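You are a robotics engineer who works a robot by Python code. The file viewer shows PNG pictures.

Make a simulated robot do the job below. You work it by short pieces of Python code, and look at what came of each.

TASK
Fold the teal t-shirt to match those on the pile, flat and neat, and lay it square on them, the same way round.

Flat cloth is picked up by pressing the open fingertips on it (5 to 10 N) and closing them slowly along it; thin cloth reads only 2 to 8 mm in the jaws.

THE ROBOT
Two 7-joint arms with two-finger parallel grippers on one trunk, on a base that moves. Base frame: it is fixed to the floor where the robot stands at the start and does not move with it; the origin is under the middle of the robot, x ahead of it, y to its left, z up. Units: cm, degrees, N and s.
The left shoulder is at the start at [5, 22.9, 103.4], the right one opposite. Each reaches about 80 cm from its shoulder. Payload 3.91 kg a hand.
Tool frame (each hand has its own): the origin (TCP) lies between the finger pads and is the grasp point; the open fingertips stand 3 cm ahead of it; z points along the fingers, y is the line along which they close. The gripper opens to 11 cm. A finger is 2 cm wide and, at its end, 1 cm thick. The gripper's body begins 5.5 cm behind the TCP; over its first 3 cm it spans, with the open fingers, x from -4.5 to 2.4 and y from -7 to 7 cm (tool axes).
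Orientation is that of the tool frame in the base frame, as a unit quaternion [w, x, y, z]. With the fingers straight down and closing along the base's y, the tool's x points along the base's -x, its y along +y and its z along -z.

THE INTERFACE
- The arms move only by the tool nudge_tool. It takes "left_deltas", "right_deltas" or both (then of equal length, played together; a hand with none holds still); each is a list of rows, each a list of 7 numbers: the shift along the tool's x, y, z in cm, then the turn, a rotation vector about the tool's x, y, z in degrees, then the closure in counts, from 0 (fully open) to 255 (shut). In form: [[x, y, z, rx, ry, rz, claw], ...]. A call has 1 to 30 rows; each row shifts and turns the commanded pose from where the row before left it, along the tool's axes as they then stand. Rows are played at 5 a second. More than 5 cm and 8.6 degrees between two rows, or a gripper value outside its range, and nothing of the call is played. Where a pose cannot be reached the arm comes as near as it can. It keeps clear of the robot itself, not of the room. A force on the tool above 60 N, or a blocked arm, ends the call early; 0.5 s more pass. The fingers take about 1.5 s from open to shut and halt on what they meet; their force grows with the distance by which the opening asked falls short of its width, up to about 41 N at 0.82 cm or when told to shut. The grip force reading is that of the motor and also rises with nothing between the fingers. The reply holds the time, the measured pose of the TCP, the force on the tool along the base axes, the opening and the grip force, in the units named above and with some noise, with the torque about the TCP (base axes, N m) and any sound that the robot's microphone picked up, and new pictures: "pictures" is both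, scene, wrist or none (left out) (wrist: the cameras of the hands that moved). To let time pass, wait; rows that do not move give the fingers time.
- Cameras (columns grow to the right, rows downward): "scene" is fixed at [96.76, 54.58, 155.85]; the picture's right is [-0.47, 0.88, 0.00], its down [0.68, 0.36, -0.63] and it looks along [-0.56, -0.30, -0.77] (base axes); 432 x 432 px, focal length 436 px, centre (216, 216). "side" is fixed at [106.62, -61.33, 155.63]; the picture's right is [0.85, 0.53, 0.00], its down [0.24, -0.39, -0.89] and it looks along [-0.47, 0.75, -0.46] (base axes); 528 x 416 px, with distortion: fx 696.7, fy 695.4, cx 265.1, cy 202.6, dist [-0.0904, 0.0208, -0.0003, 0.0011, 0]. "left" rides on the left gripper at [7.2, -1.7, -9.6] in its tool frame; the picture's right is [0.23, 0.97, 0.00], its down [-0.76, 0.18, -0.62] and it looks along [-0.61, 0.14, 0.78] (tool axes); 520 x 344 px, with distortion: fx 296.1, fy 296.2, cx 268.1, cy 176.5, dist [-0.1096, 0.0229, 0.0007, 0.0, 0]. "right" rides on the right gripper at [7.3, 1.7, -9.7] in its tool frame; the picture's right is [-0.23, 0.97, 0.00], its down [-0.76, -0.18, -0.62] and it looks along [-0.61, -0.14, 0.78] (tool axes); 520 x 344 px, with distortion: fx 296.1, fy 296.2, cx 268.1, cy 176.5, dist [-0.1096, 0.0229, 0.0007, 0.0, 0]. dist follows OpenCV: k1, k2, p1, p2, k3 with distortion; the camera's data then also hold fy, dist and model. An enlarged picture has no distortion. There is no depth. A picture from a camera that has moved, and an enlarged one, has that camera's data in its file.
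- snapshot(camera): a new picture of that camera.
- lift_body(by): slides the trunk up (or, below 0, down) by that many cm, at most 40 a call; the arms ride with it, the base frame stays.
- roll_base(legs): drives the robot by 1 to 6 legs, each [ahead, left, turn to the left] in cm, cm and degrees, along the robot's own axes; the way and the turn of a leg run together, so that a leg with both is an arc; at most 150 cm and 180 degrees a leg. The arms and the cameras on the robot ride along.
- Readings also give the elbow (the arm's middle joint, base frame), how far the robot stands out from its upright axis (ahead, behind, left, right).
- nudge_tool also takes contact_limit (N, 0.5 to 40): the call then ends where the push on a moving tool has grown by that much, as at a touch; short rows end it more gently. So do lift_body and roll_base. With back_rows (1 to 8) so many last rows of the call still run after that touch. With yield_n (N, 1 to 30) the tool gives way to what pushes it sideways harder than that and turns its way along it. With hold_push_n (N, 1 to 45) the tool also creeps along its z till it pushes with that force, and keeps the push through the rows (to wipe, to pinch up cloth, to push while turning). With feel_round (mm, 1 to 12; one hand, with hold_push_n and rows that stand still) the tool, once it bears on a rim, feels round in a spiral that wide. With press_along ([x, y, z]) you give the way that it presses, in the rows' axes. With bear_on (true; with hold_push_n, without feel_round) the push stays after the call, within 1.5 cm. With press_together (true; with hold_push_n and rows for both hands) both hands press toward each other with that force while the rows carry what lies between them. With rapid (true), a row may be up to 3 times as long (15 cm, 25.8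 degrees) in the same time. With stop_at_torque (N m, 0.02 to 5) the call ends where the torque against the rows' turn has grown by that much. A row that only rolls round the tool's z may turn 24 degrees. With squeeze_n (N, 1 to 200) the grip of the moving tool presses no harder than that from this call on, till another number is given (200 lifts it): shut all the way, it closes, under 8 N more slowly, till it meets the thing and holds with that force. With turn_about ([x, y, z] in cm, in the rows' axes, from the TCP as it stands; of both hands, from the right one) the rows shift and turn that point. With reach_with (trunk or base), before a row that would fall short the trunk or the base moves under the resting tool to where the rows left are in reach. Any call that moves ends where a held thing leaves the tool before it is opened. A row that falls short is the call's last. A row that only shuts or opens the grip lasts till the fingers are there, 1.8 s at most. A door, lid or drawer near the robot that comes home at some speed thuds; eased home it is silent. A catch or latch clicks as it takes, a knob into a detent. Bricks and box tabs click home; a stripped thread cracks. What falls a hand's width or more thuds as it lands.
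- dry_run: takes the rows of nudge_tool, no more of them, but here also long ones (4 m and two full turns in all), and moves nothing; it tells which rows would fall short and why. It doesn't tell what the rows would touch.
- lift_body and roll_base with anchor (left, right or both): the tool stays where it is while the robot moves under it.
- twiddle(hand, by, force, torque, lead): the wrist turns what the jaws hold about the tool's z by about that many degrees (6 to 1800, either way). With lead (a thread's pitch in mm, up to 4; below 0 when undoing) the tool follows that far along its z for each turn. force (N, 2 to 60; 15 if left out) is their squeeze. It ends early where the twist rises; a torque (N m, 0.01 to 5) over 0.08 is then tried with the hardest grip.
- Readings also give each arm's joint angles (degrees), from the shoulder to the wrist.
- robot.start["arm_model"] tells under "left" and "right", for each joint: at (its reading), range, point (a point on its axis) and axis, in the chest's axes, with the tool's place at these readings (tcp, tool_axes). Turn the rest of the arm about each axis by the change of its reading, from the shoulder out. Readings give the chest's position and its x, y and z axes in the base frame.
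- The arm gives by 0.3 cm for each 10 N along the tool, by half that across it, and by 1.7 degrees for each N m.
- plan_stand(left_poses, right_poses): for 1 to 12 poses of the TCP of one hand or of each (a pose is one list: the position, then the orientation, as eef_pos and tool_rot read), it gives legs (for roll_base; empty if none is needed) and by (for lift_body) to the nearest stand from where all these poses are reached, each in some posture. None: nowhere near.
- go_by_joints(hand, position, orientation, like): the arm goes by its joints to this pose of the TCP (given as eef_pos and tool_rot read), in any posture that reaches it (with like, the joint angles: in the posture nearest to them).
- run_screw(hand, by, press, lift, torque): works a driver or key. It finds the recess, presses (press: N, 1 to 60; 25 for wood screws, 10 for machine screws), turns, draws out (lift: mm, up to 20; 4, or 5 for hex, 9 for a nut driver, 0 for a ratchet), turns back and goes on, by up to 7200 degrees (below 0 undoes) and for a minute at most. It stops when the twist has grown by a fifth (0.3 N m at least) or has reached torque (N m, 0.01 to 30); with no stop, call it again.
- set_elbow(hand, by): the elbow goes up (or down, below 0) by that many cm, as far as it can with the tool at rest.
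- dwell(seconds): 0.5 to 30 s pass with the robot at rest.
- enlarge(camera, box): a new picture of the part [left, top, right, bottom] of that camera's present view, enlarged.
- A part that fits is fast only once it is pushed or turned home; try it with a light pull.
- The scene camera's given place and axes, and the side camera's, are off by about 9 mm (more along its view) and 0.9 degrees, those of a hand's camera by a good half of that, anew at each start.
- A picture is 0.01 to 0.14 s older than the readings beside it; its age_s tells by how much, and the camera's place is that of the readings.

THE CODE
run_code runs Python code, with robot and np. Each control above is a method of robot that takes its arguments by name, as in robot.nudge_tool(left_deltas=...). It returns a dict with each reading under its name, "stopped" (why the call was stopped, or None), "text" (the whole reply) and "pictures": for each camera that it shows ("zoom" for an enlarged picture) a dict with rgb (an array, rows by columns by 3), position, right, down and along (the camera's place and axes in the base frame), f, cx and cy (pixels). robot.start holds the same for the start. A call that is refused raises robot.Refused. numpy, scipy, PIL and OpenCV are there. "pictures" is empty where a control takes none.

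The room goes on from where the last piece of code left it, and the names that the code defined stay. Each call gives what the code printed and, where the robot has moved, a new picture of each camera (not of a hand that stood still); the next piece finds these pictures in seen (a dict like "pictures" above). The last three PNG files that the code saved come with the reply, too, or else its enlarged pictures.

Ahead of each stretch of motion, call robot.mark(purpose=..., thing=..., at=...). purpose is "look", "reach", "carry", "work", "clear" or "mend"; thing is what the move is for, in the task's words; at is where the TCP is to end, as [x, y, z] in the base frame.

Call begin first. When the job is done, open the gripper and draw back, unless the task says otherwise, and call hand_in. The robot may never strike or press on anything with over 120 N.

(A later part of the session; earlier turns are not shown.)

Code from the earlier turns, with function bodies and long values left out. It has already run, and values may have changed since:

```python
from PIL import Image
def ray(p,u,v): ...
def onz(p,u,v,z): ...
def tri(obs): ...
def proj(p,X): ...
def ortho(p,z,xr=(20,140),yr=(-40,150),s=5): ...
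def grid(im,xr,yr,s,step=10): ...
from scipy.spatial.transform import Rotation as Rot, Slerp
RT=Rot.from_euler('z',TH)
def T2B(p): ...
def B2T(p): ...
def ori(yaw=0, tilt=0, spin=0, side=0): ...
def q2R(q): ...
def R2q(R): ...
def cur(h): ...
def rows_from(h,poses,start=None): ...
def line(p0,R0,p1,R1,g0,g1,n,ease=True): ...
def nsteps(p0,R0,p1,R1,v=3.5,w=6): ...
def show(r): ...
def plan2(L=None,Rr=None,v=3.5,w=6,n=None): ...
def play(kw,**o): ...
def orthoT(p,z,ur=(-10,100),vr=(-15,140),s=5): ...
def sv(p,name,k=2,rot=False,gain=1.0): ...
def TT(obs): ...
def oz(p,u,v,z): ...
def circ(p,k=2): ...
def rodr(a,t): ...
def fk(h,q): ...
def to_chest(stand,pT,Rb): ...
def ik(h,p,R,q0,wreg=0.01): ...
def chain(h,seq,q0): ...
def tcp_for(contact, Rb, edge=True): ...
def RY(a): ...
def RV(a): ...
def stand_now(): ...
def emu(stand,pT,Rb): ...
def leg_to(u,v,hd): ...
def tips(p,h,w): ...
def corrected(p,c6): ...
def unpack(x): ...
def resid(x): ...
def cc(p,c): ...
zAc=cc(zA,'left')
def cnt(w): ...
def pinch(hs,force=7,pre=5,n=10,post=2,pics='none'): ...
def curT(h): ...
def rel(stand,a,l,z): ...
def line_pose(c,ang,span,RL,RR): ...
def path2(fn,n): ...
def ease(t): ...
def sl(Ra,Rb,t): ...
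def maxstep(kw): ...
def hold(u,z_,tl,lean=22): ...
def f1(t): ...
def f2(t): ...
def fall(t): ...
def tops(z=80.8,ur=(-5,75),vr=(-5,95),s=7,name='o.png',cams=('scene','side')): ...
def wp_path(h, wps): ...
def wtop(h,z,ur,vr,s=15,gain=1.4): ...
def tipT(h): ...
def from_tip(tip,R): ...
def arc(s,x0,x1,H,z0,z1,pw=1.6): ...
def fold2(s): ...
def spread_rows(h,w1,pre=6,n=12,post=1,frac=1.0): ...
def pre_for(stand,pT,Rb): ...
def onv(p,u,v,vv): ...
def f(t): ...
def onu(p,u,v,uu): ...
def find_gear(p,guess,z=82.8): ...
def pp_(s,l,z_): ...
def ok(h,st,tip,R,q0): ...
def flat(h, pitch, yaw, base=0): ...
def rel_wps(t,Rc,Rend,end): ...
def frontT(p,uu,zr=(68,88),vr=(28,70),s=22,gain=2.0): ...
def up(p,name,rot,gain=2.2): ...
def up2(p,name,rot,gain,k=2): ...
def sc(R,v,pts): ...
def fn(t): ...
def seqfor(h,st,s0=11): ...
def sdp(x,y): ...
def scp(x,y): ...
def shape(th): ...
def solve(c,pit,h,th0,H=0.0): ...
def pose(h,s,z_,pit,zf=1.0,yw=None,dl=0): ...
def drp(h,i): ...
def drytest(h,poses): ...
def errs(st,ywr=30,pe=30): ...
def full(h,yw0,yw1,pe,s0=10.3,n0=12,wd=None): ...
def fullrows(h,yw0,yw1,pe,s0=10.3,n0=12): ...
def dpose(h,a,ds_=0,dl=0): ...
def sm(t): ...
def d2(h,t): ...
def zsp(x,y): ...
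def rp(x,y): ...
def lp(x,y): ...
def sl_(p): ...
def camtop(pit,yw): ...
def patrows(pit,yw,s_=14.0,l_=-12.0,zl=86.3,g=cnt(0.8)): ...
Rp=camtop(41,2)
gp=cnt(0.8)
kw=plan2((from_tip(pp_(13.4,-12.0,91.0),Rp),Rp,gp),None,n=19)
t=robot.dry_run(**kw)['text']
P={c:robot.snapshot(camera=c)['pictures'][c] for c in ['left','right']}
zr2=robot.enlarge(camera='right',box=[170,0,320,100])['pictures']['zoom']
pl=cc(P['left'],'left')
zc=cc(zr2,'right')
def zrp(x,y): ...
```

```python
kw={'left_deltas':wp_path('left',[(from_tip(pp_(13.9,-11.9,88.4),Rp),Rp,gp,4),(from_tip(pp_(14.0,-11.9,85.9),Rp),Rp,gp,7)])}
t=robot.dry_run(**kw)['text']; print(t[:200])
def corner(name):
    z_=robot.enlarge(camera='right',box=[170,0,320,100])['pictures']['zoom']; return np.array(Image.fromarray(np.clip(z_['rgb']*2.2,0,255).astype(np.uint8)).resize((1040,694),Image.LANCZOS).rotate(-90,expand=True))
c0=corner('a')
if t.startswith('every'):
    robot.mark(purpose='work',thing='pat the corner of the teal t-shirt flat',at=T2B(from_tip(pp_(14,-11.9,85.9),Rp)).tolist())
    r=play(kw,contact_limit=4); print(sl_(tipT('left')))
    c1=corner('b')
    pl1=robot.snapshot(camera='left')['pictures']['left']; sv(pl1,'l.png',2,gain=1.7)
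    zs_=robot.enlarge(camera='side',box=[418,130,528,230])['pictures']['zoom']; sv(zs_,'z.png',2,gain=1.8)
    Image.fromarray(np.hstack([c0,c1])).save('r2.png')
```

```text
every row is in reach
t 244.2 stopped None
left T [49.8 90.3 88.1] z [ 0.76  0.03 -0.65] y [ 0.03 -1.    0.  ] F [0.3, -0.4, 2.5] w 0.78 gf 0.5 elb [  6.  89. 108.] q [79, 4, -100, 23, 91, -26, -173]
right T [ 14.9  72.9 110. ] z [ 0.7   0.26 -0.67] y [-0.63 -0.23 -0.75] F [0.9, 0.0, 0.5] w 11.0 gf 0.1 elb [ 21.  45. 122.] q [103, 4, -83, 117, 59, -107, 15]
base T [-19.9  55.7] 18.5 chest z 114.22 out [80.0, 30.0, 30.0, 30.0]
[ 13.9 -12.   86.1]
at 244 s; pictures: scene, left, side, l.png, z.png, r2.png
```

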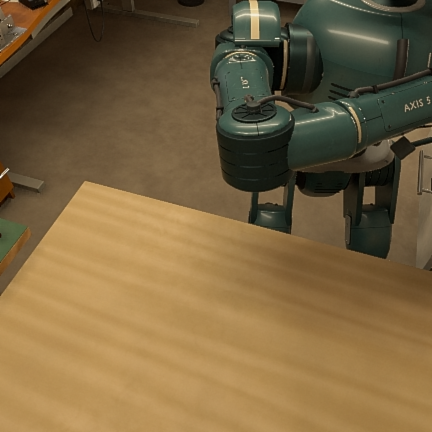

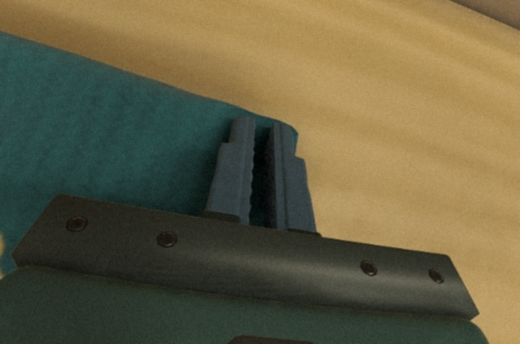

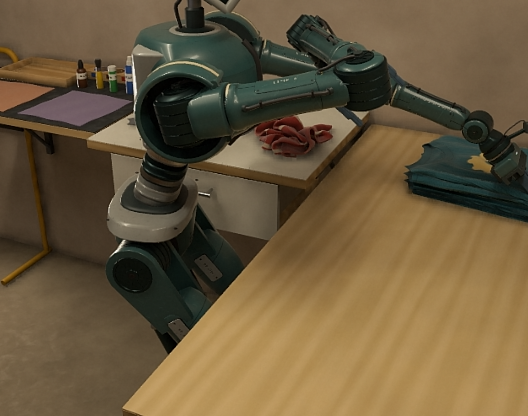

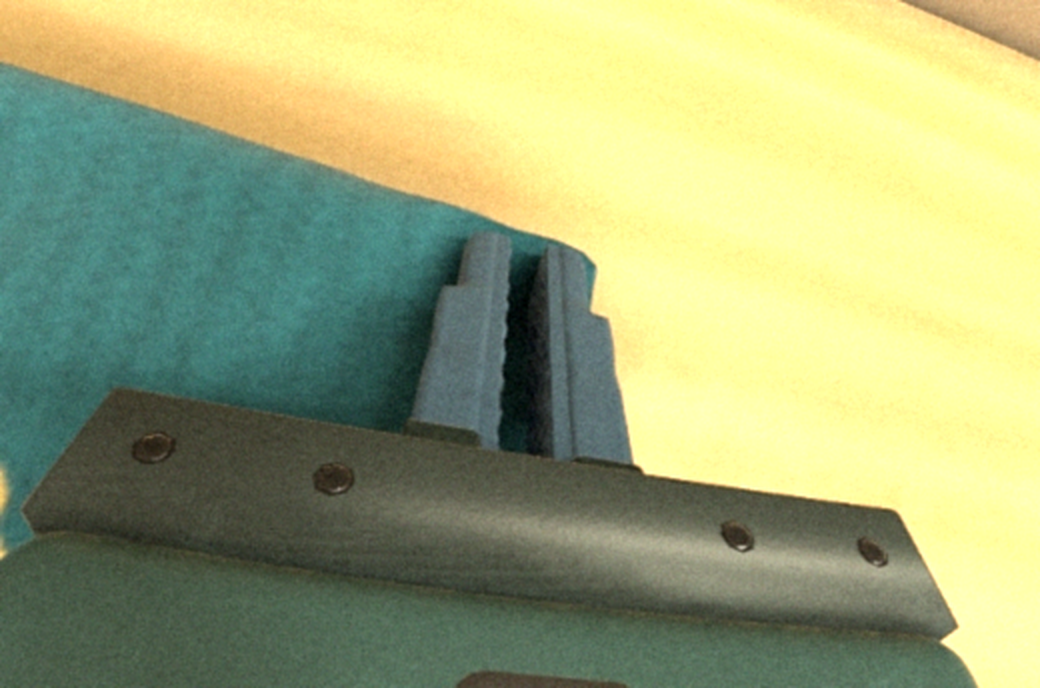

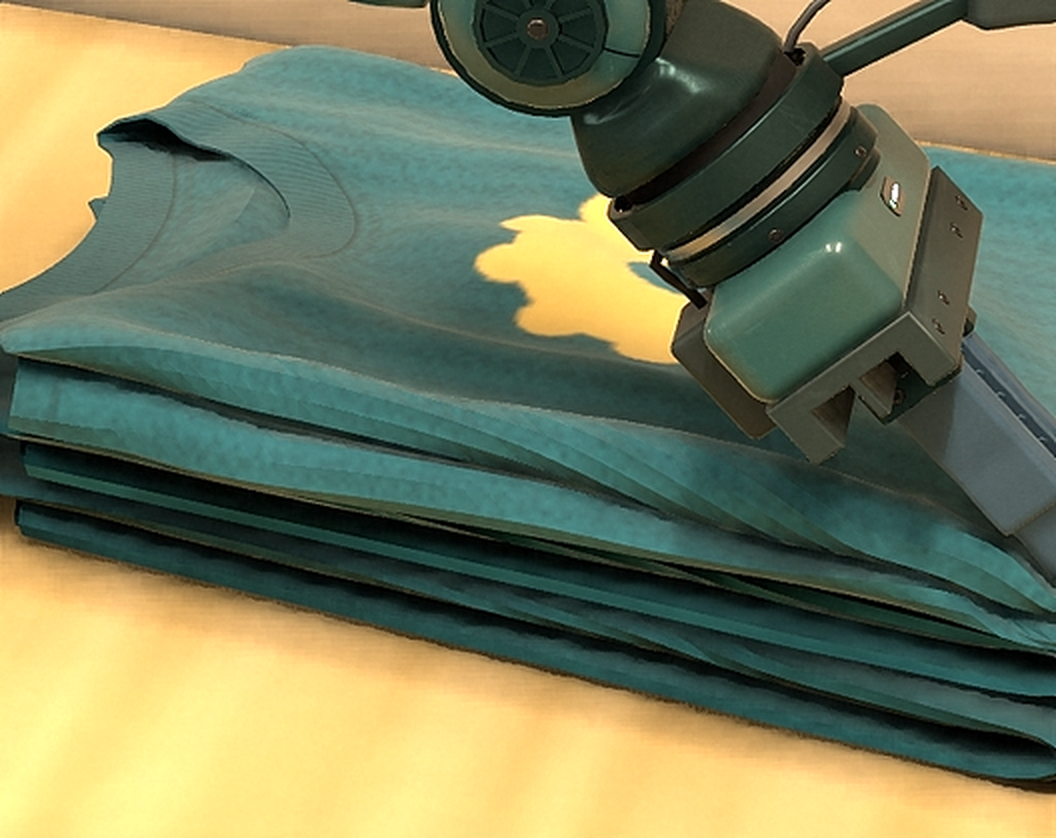

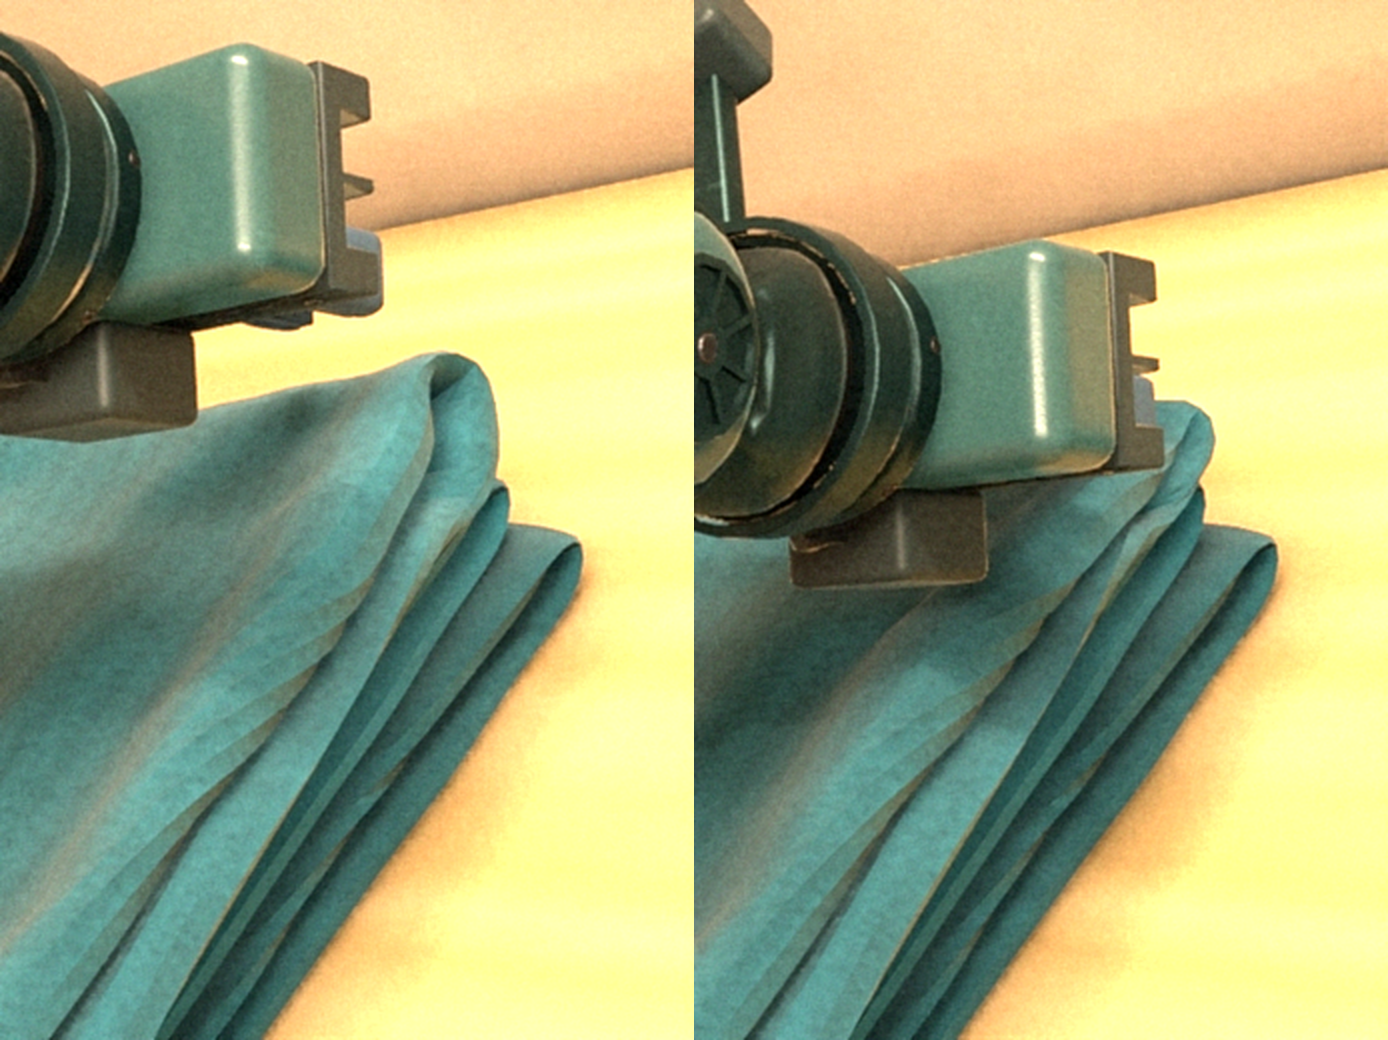

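```python
kw={'left_deltas':wp_path('left',[(from_tip(pp_(13.9,-11.9,88.0),Rp),Rp,gp,4),(from_tip(pp_(12.0,-11.0,93.0),Rp),Rp,gp,4)])}
t=robot.dry_run(**kw)['text']; print(t[:200])
if t.startswith('every'):
    robot.mark(purpose='clear',thing='teal t-shirt on the pile',at=T2B([20,100,110]).tolist())
    r=play(kw)
    c2=corner('c')
    Image.fromarray(np.hstack([c0,c2])).save('r2.png')
    zs_=robot.enlarge(camera='side',box=[398,120,528,230])['pictures']['zoom']; sv(zs_,'z.png',2,gain=1.8)
```

```text
every row is in reach
t 246.3 stopped None
left T [48.1 91.5 94.8] z [ 0.76  0.02 -0.65] y [ 0.03 -1.    0.  ] F [-0.1, -0.3, 0.1] w 0.78 gf 0.0 elb [  4.  94. 113.] q [88, 15, -104, 45, 82, -31, -157]
right T [ 14.9  72.9 110. ] z [ 0.7   0.26 -0.67] y [-0.63 -0.23 -0.75] F [0.9, -0.1, 0.6] w 11.0 gf 0.0 elb [ 21.  45. 122.] q [103, 4, -83, 117, 59, -107, 15]
base T [-19.9  55.7] 18.5 chest z 114.21 out [79.0, 30.0, 36.0, 30.0]
at 246 s; pictures: scene, left, side, r2.png, z.png
```

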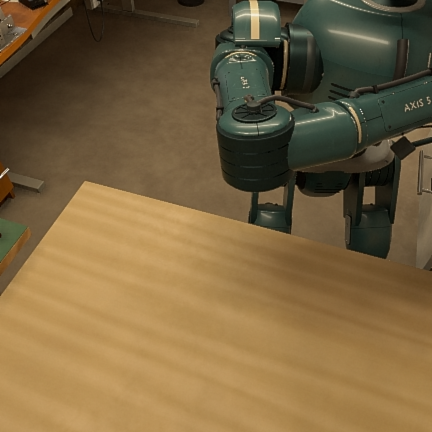

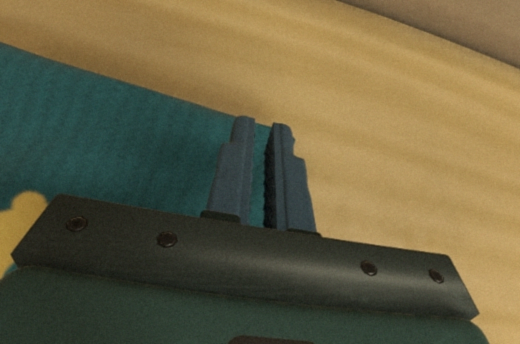

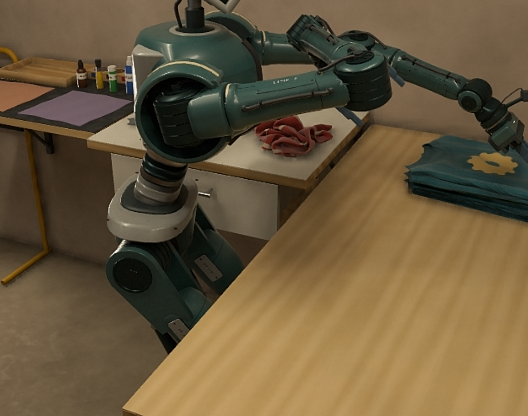

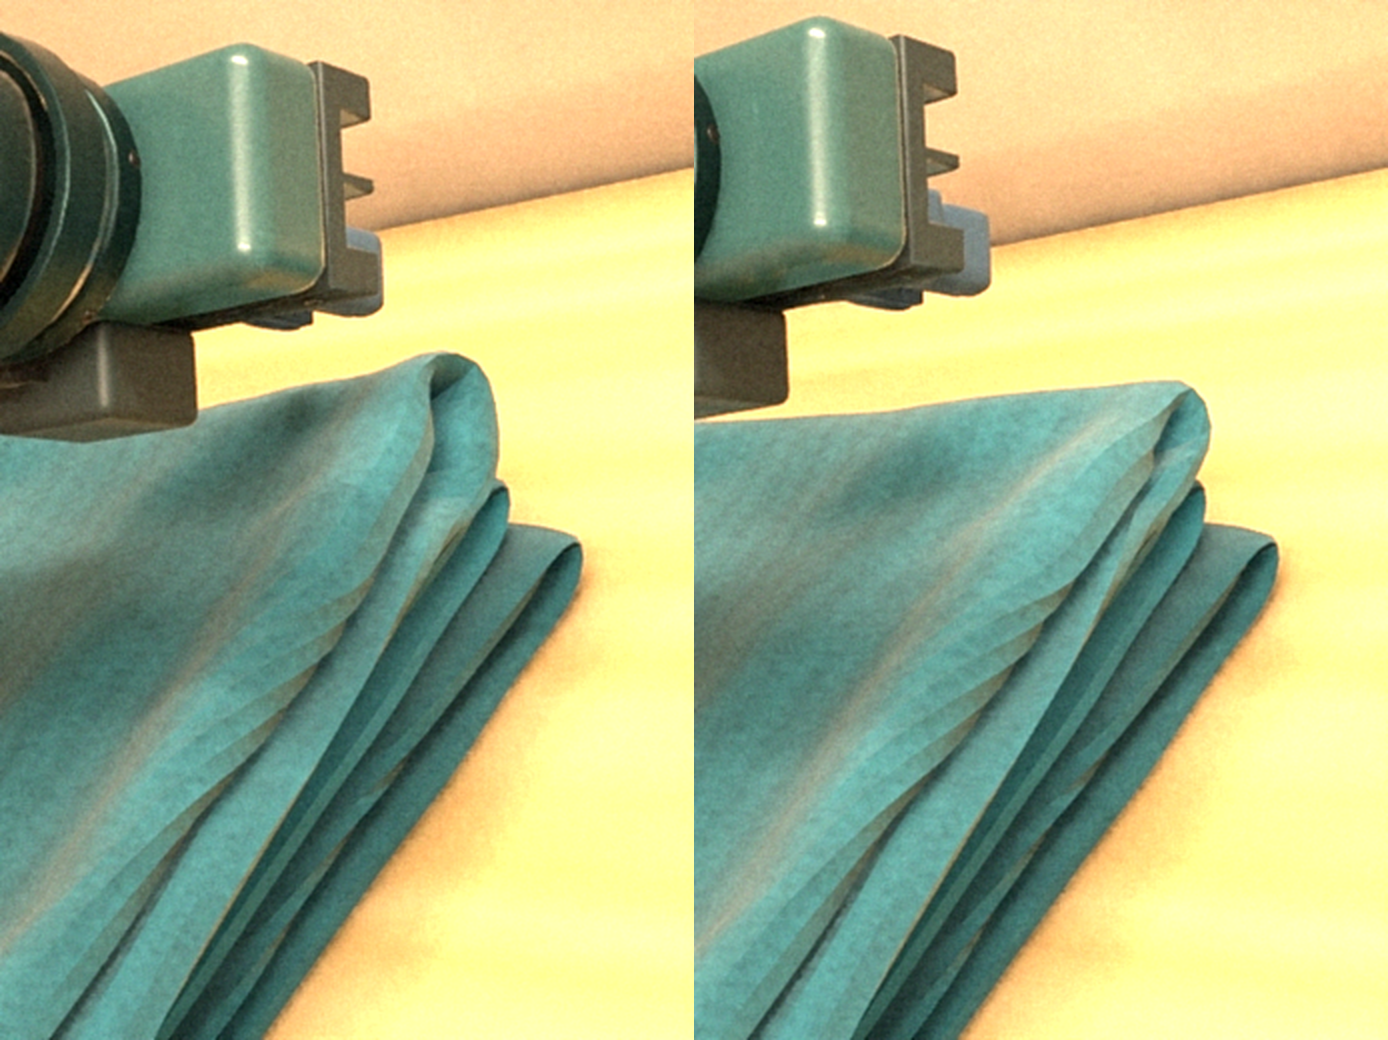

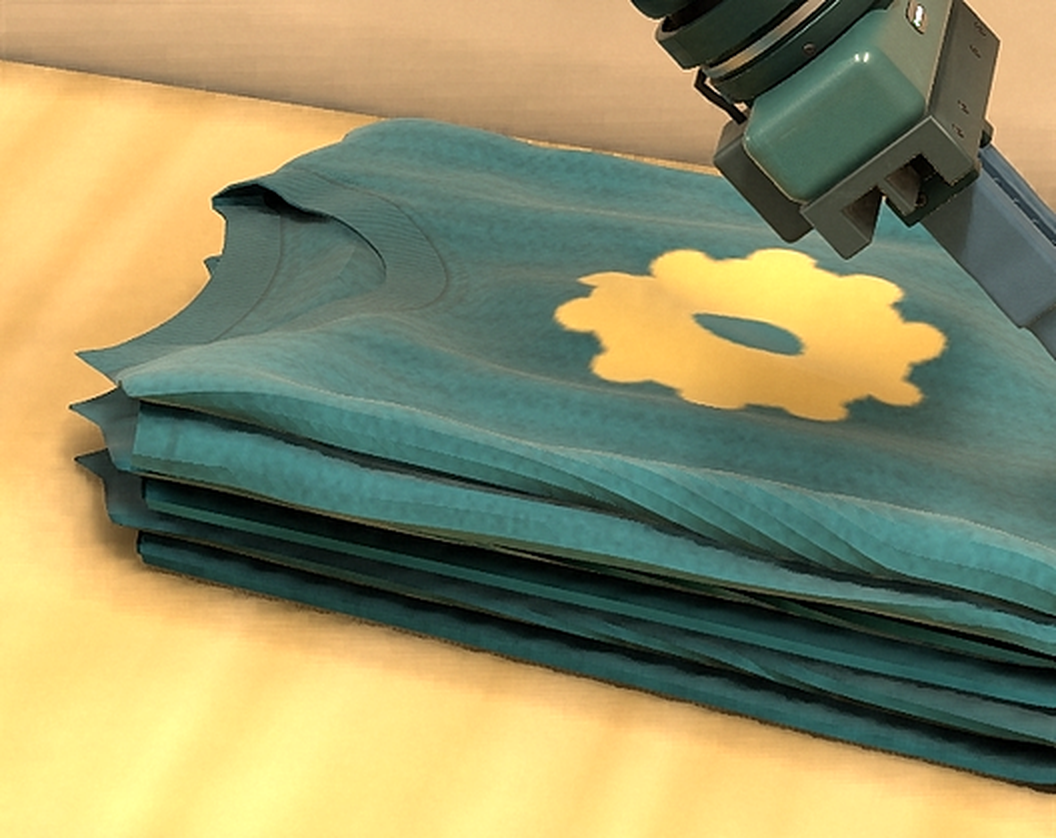

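```python
kw=plan2((np.array([10,103,116.]),camtop(27,4),0),None,n=18)
t=robot.dry_run(**kw)['text']; print(maxstep(kw),t[:300])
if t.startswith('every'):
    robot.mark(purpose='clear',thing='teal t-shirt on the pile',at=T2B([10,103,116]).tolist())
    r=play(kw)
P={c:robot.snapshot(camera=c)['pictures'][c] for c in ['left','right','side']}
zl=robot.enlarge(camera='left',box=[110,0,420,206])['pictures']['zoom']; sv(zl,'l.png',2.2,gain=1.8)
zr=robot.enlarge(camera='right',box=[130,0,475,230])['pictures']['zoom']; Image.fromarray(np.clip(zr['rgb']*1.7,0,255).astype(np.uint8)).resize((1300,868),Image.LANCZOS).rotate(-90,expand=True).save('r.png')
q=dict(zAc); q['rgb']=np.clip(zAc['rgb']*1.5,0,255).astype(np.uint8)
Image.fromarray(np.hstack([wtop('left',86,(14,62),(82,126),s=14,gain=1.7),orthoT(q,83.5,(14,62),(82,126),14)])).save('o.png')
```

```text
{'left_deltas': (np.float64(3.2), np.float64(1.0), 18)} every row is in reach
t 250.3 stopped None
left T [ 10.  102.8 116.1] z [ 0.88  0.07 -0.46] y [ 0.08 -1.    0.  ] F [-0.2, 0.0, -0.2] w 10.97 gf 0.0 elb [-34. 108. 113.] q [123, 97, -96, 129, 81, -54, -156]
right T [ 14.9  72.9 109.9] z [ 0.7   0.26 -0.67] y [-0.63 -0.23 -0.75] F [1.0, 0.0, 0.7] w 11.0 gf 0.0 elb [ 21.  45. 122.] q [103, 4, -83, 117, 59, -108, 15]
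base T [-19.9  55.7] 18.5 chest z 114.12 out [48.0, 30.0, 60.0, 30.0]
at 250 s; pictures: scene, left, side, l.png, r.png, o.png
```

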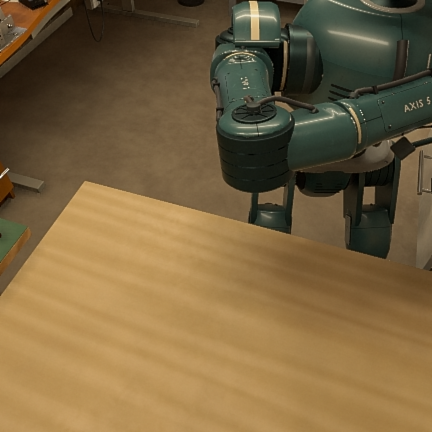

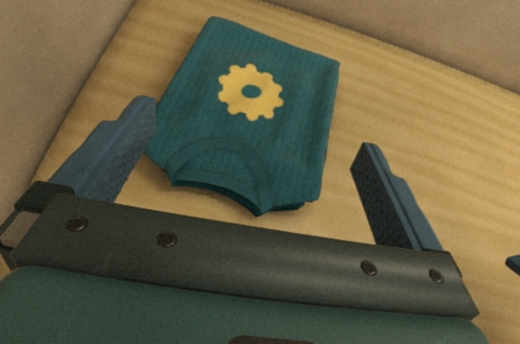

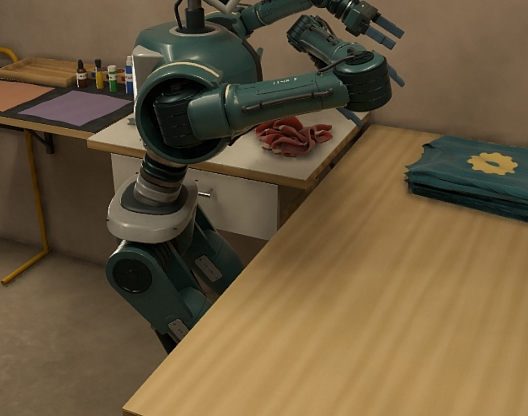

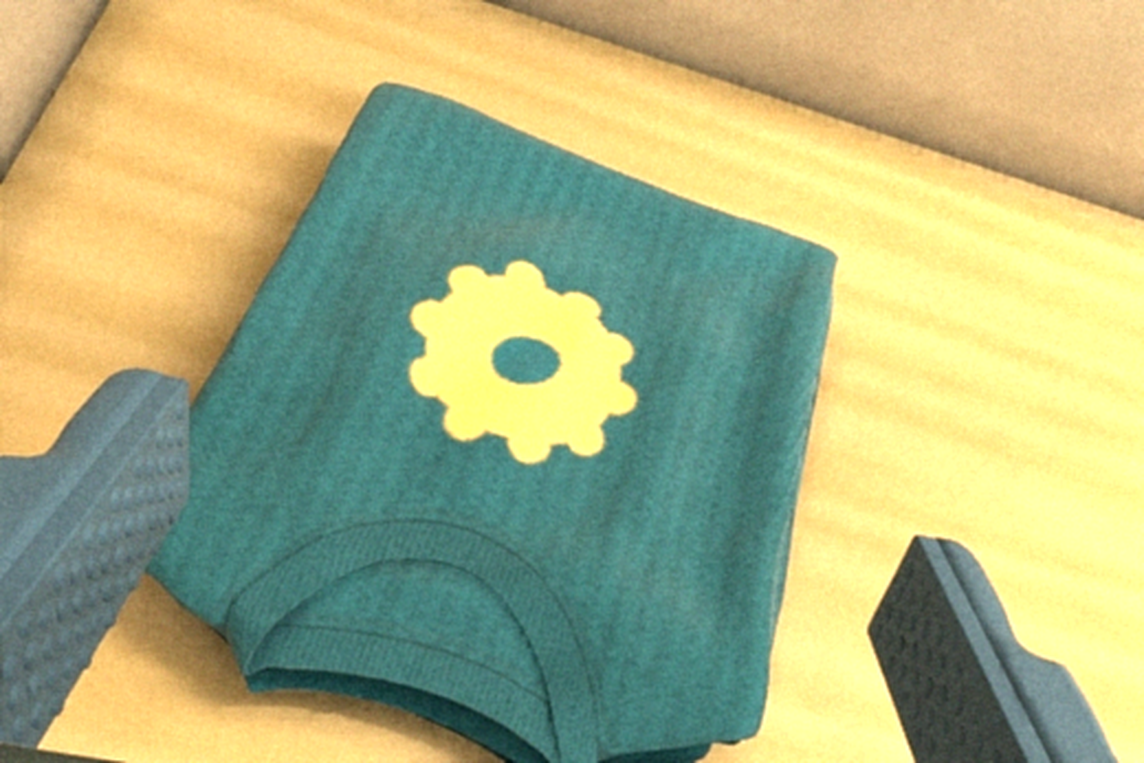

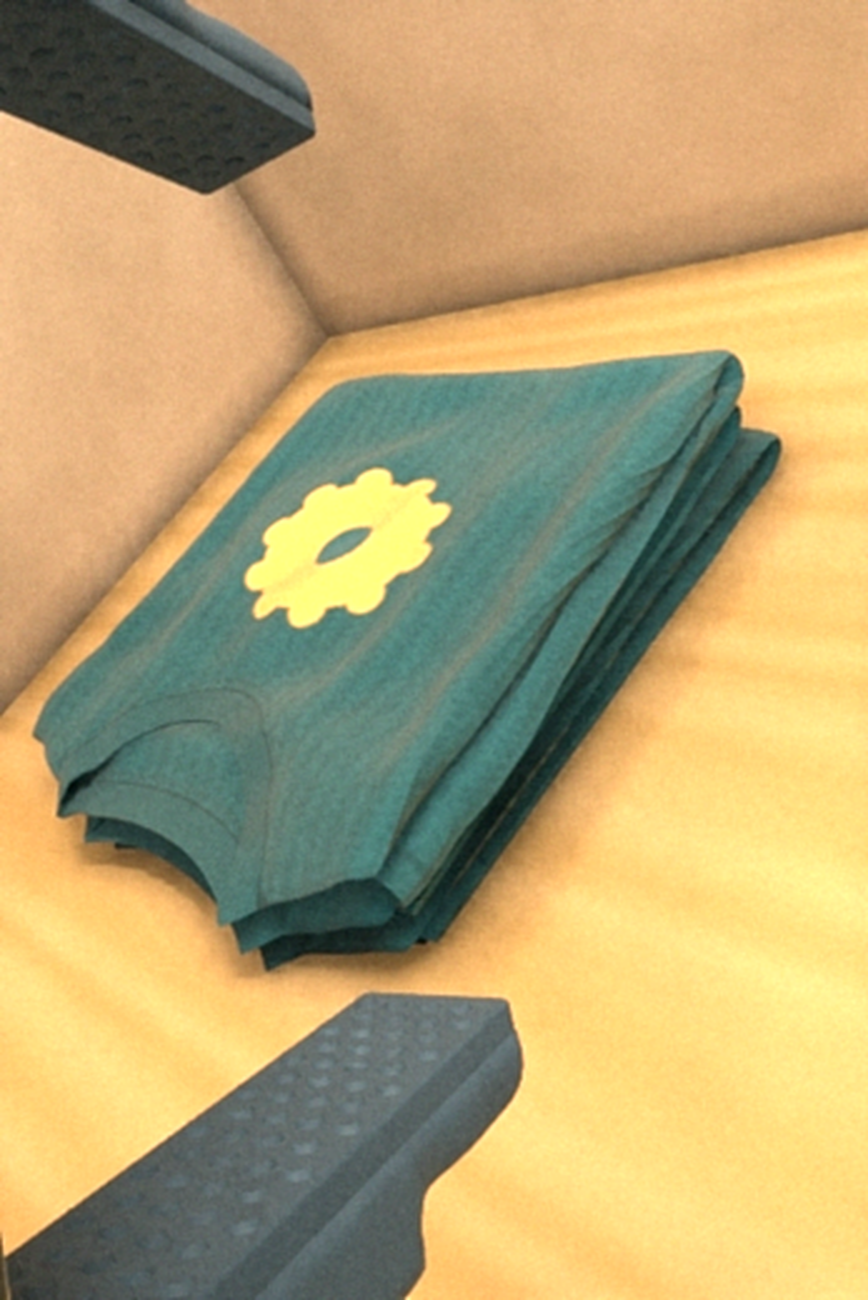

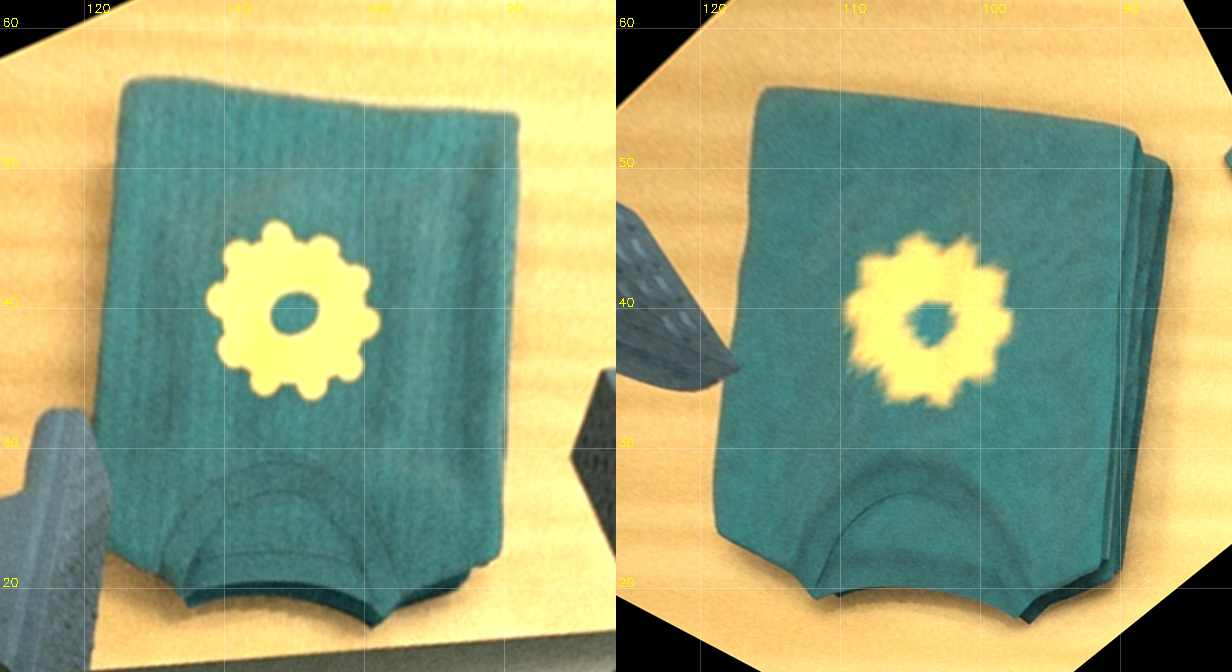

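Request:
hand_in()

```text
Handed in.
```

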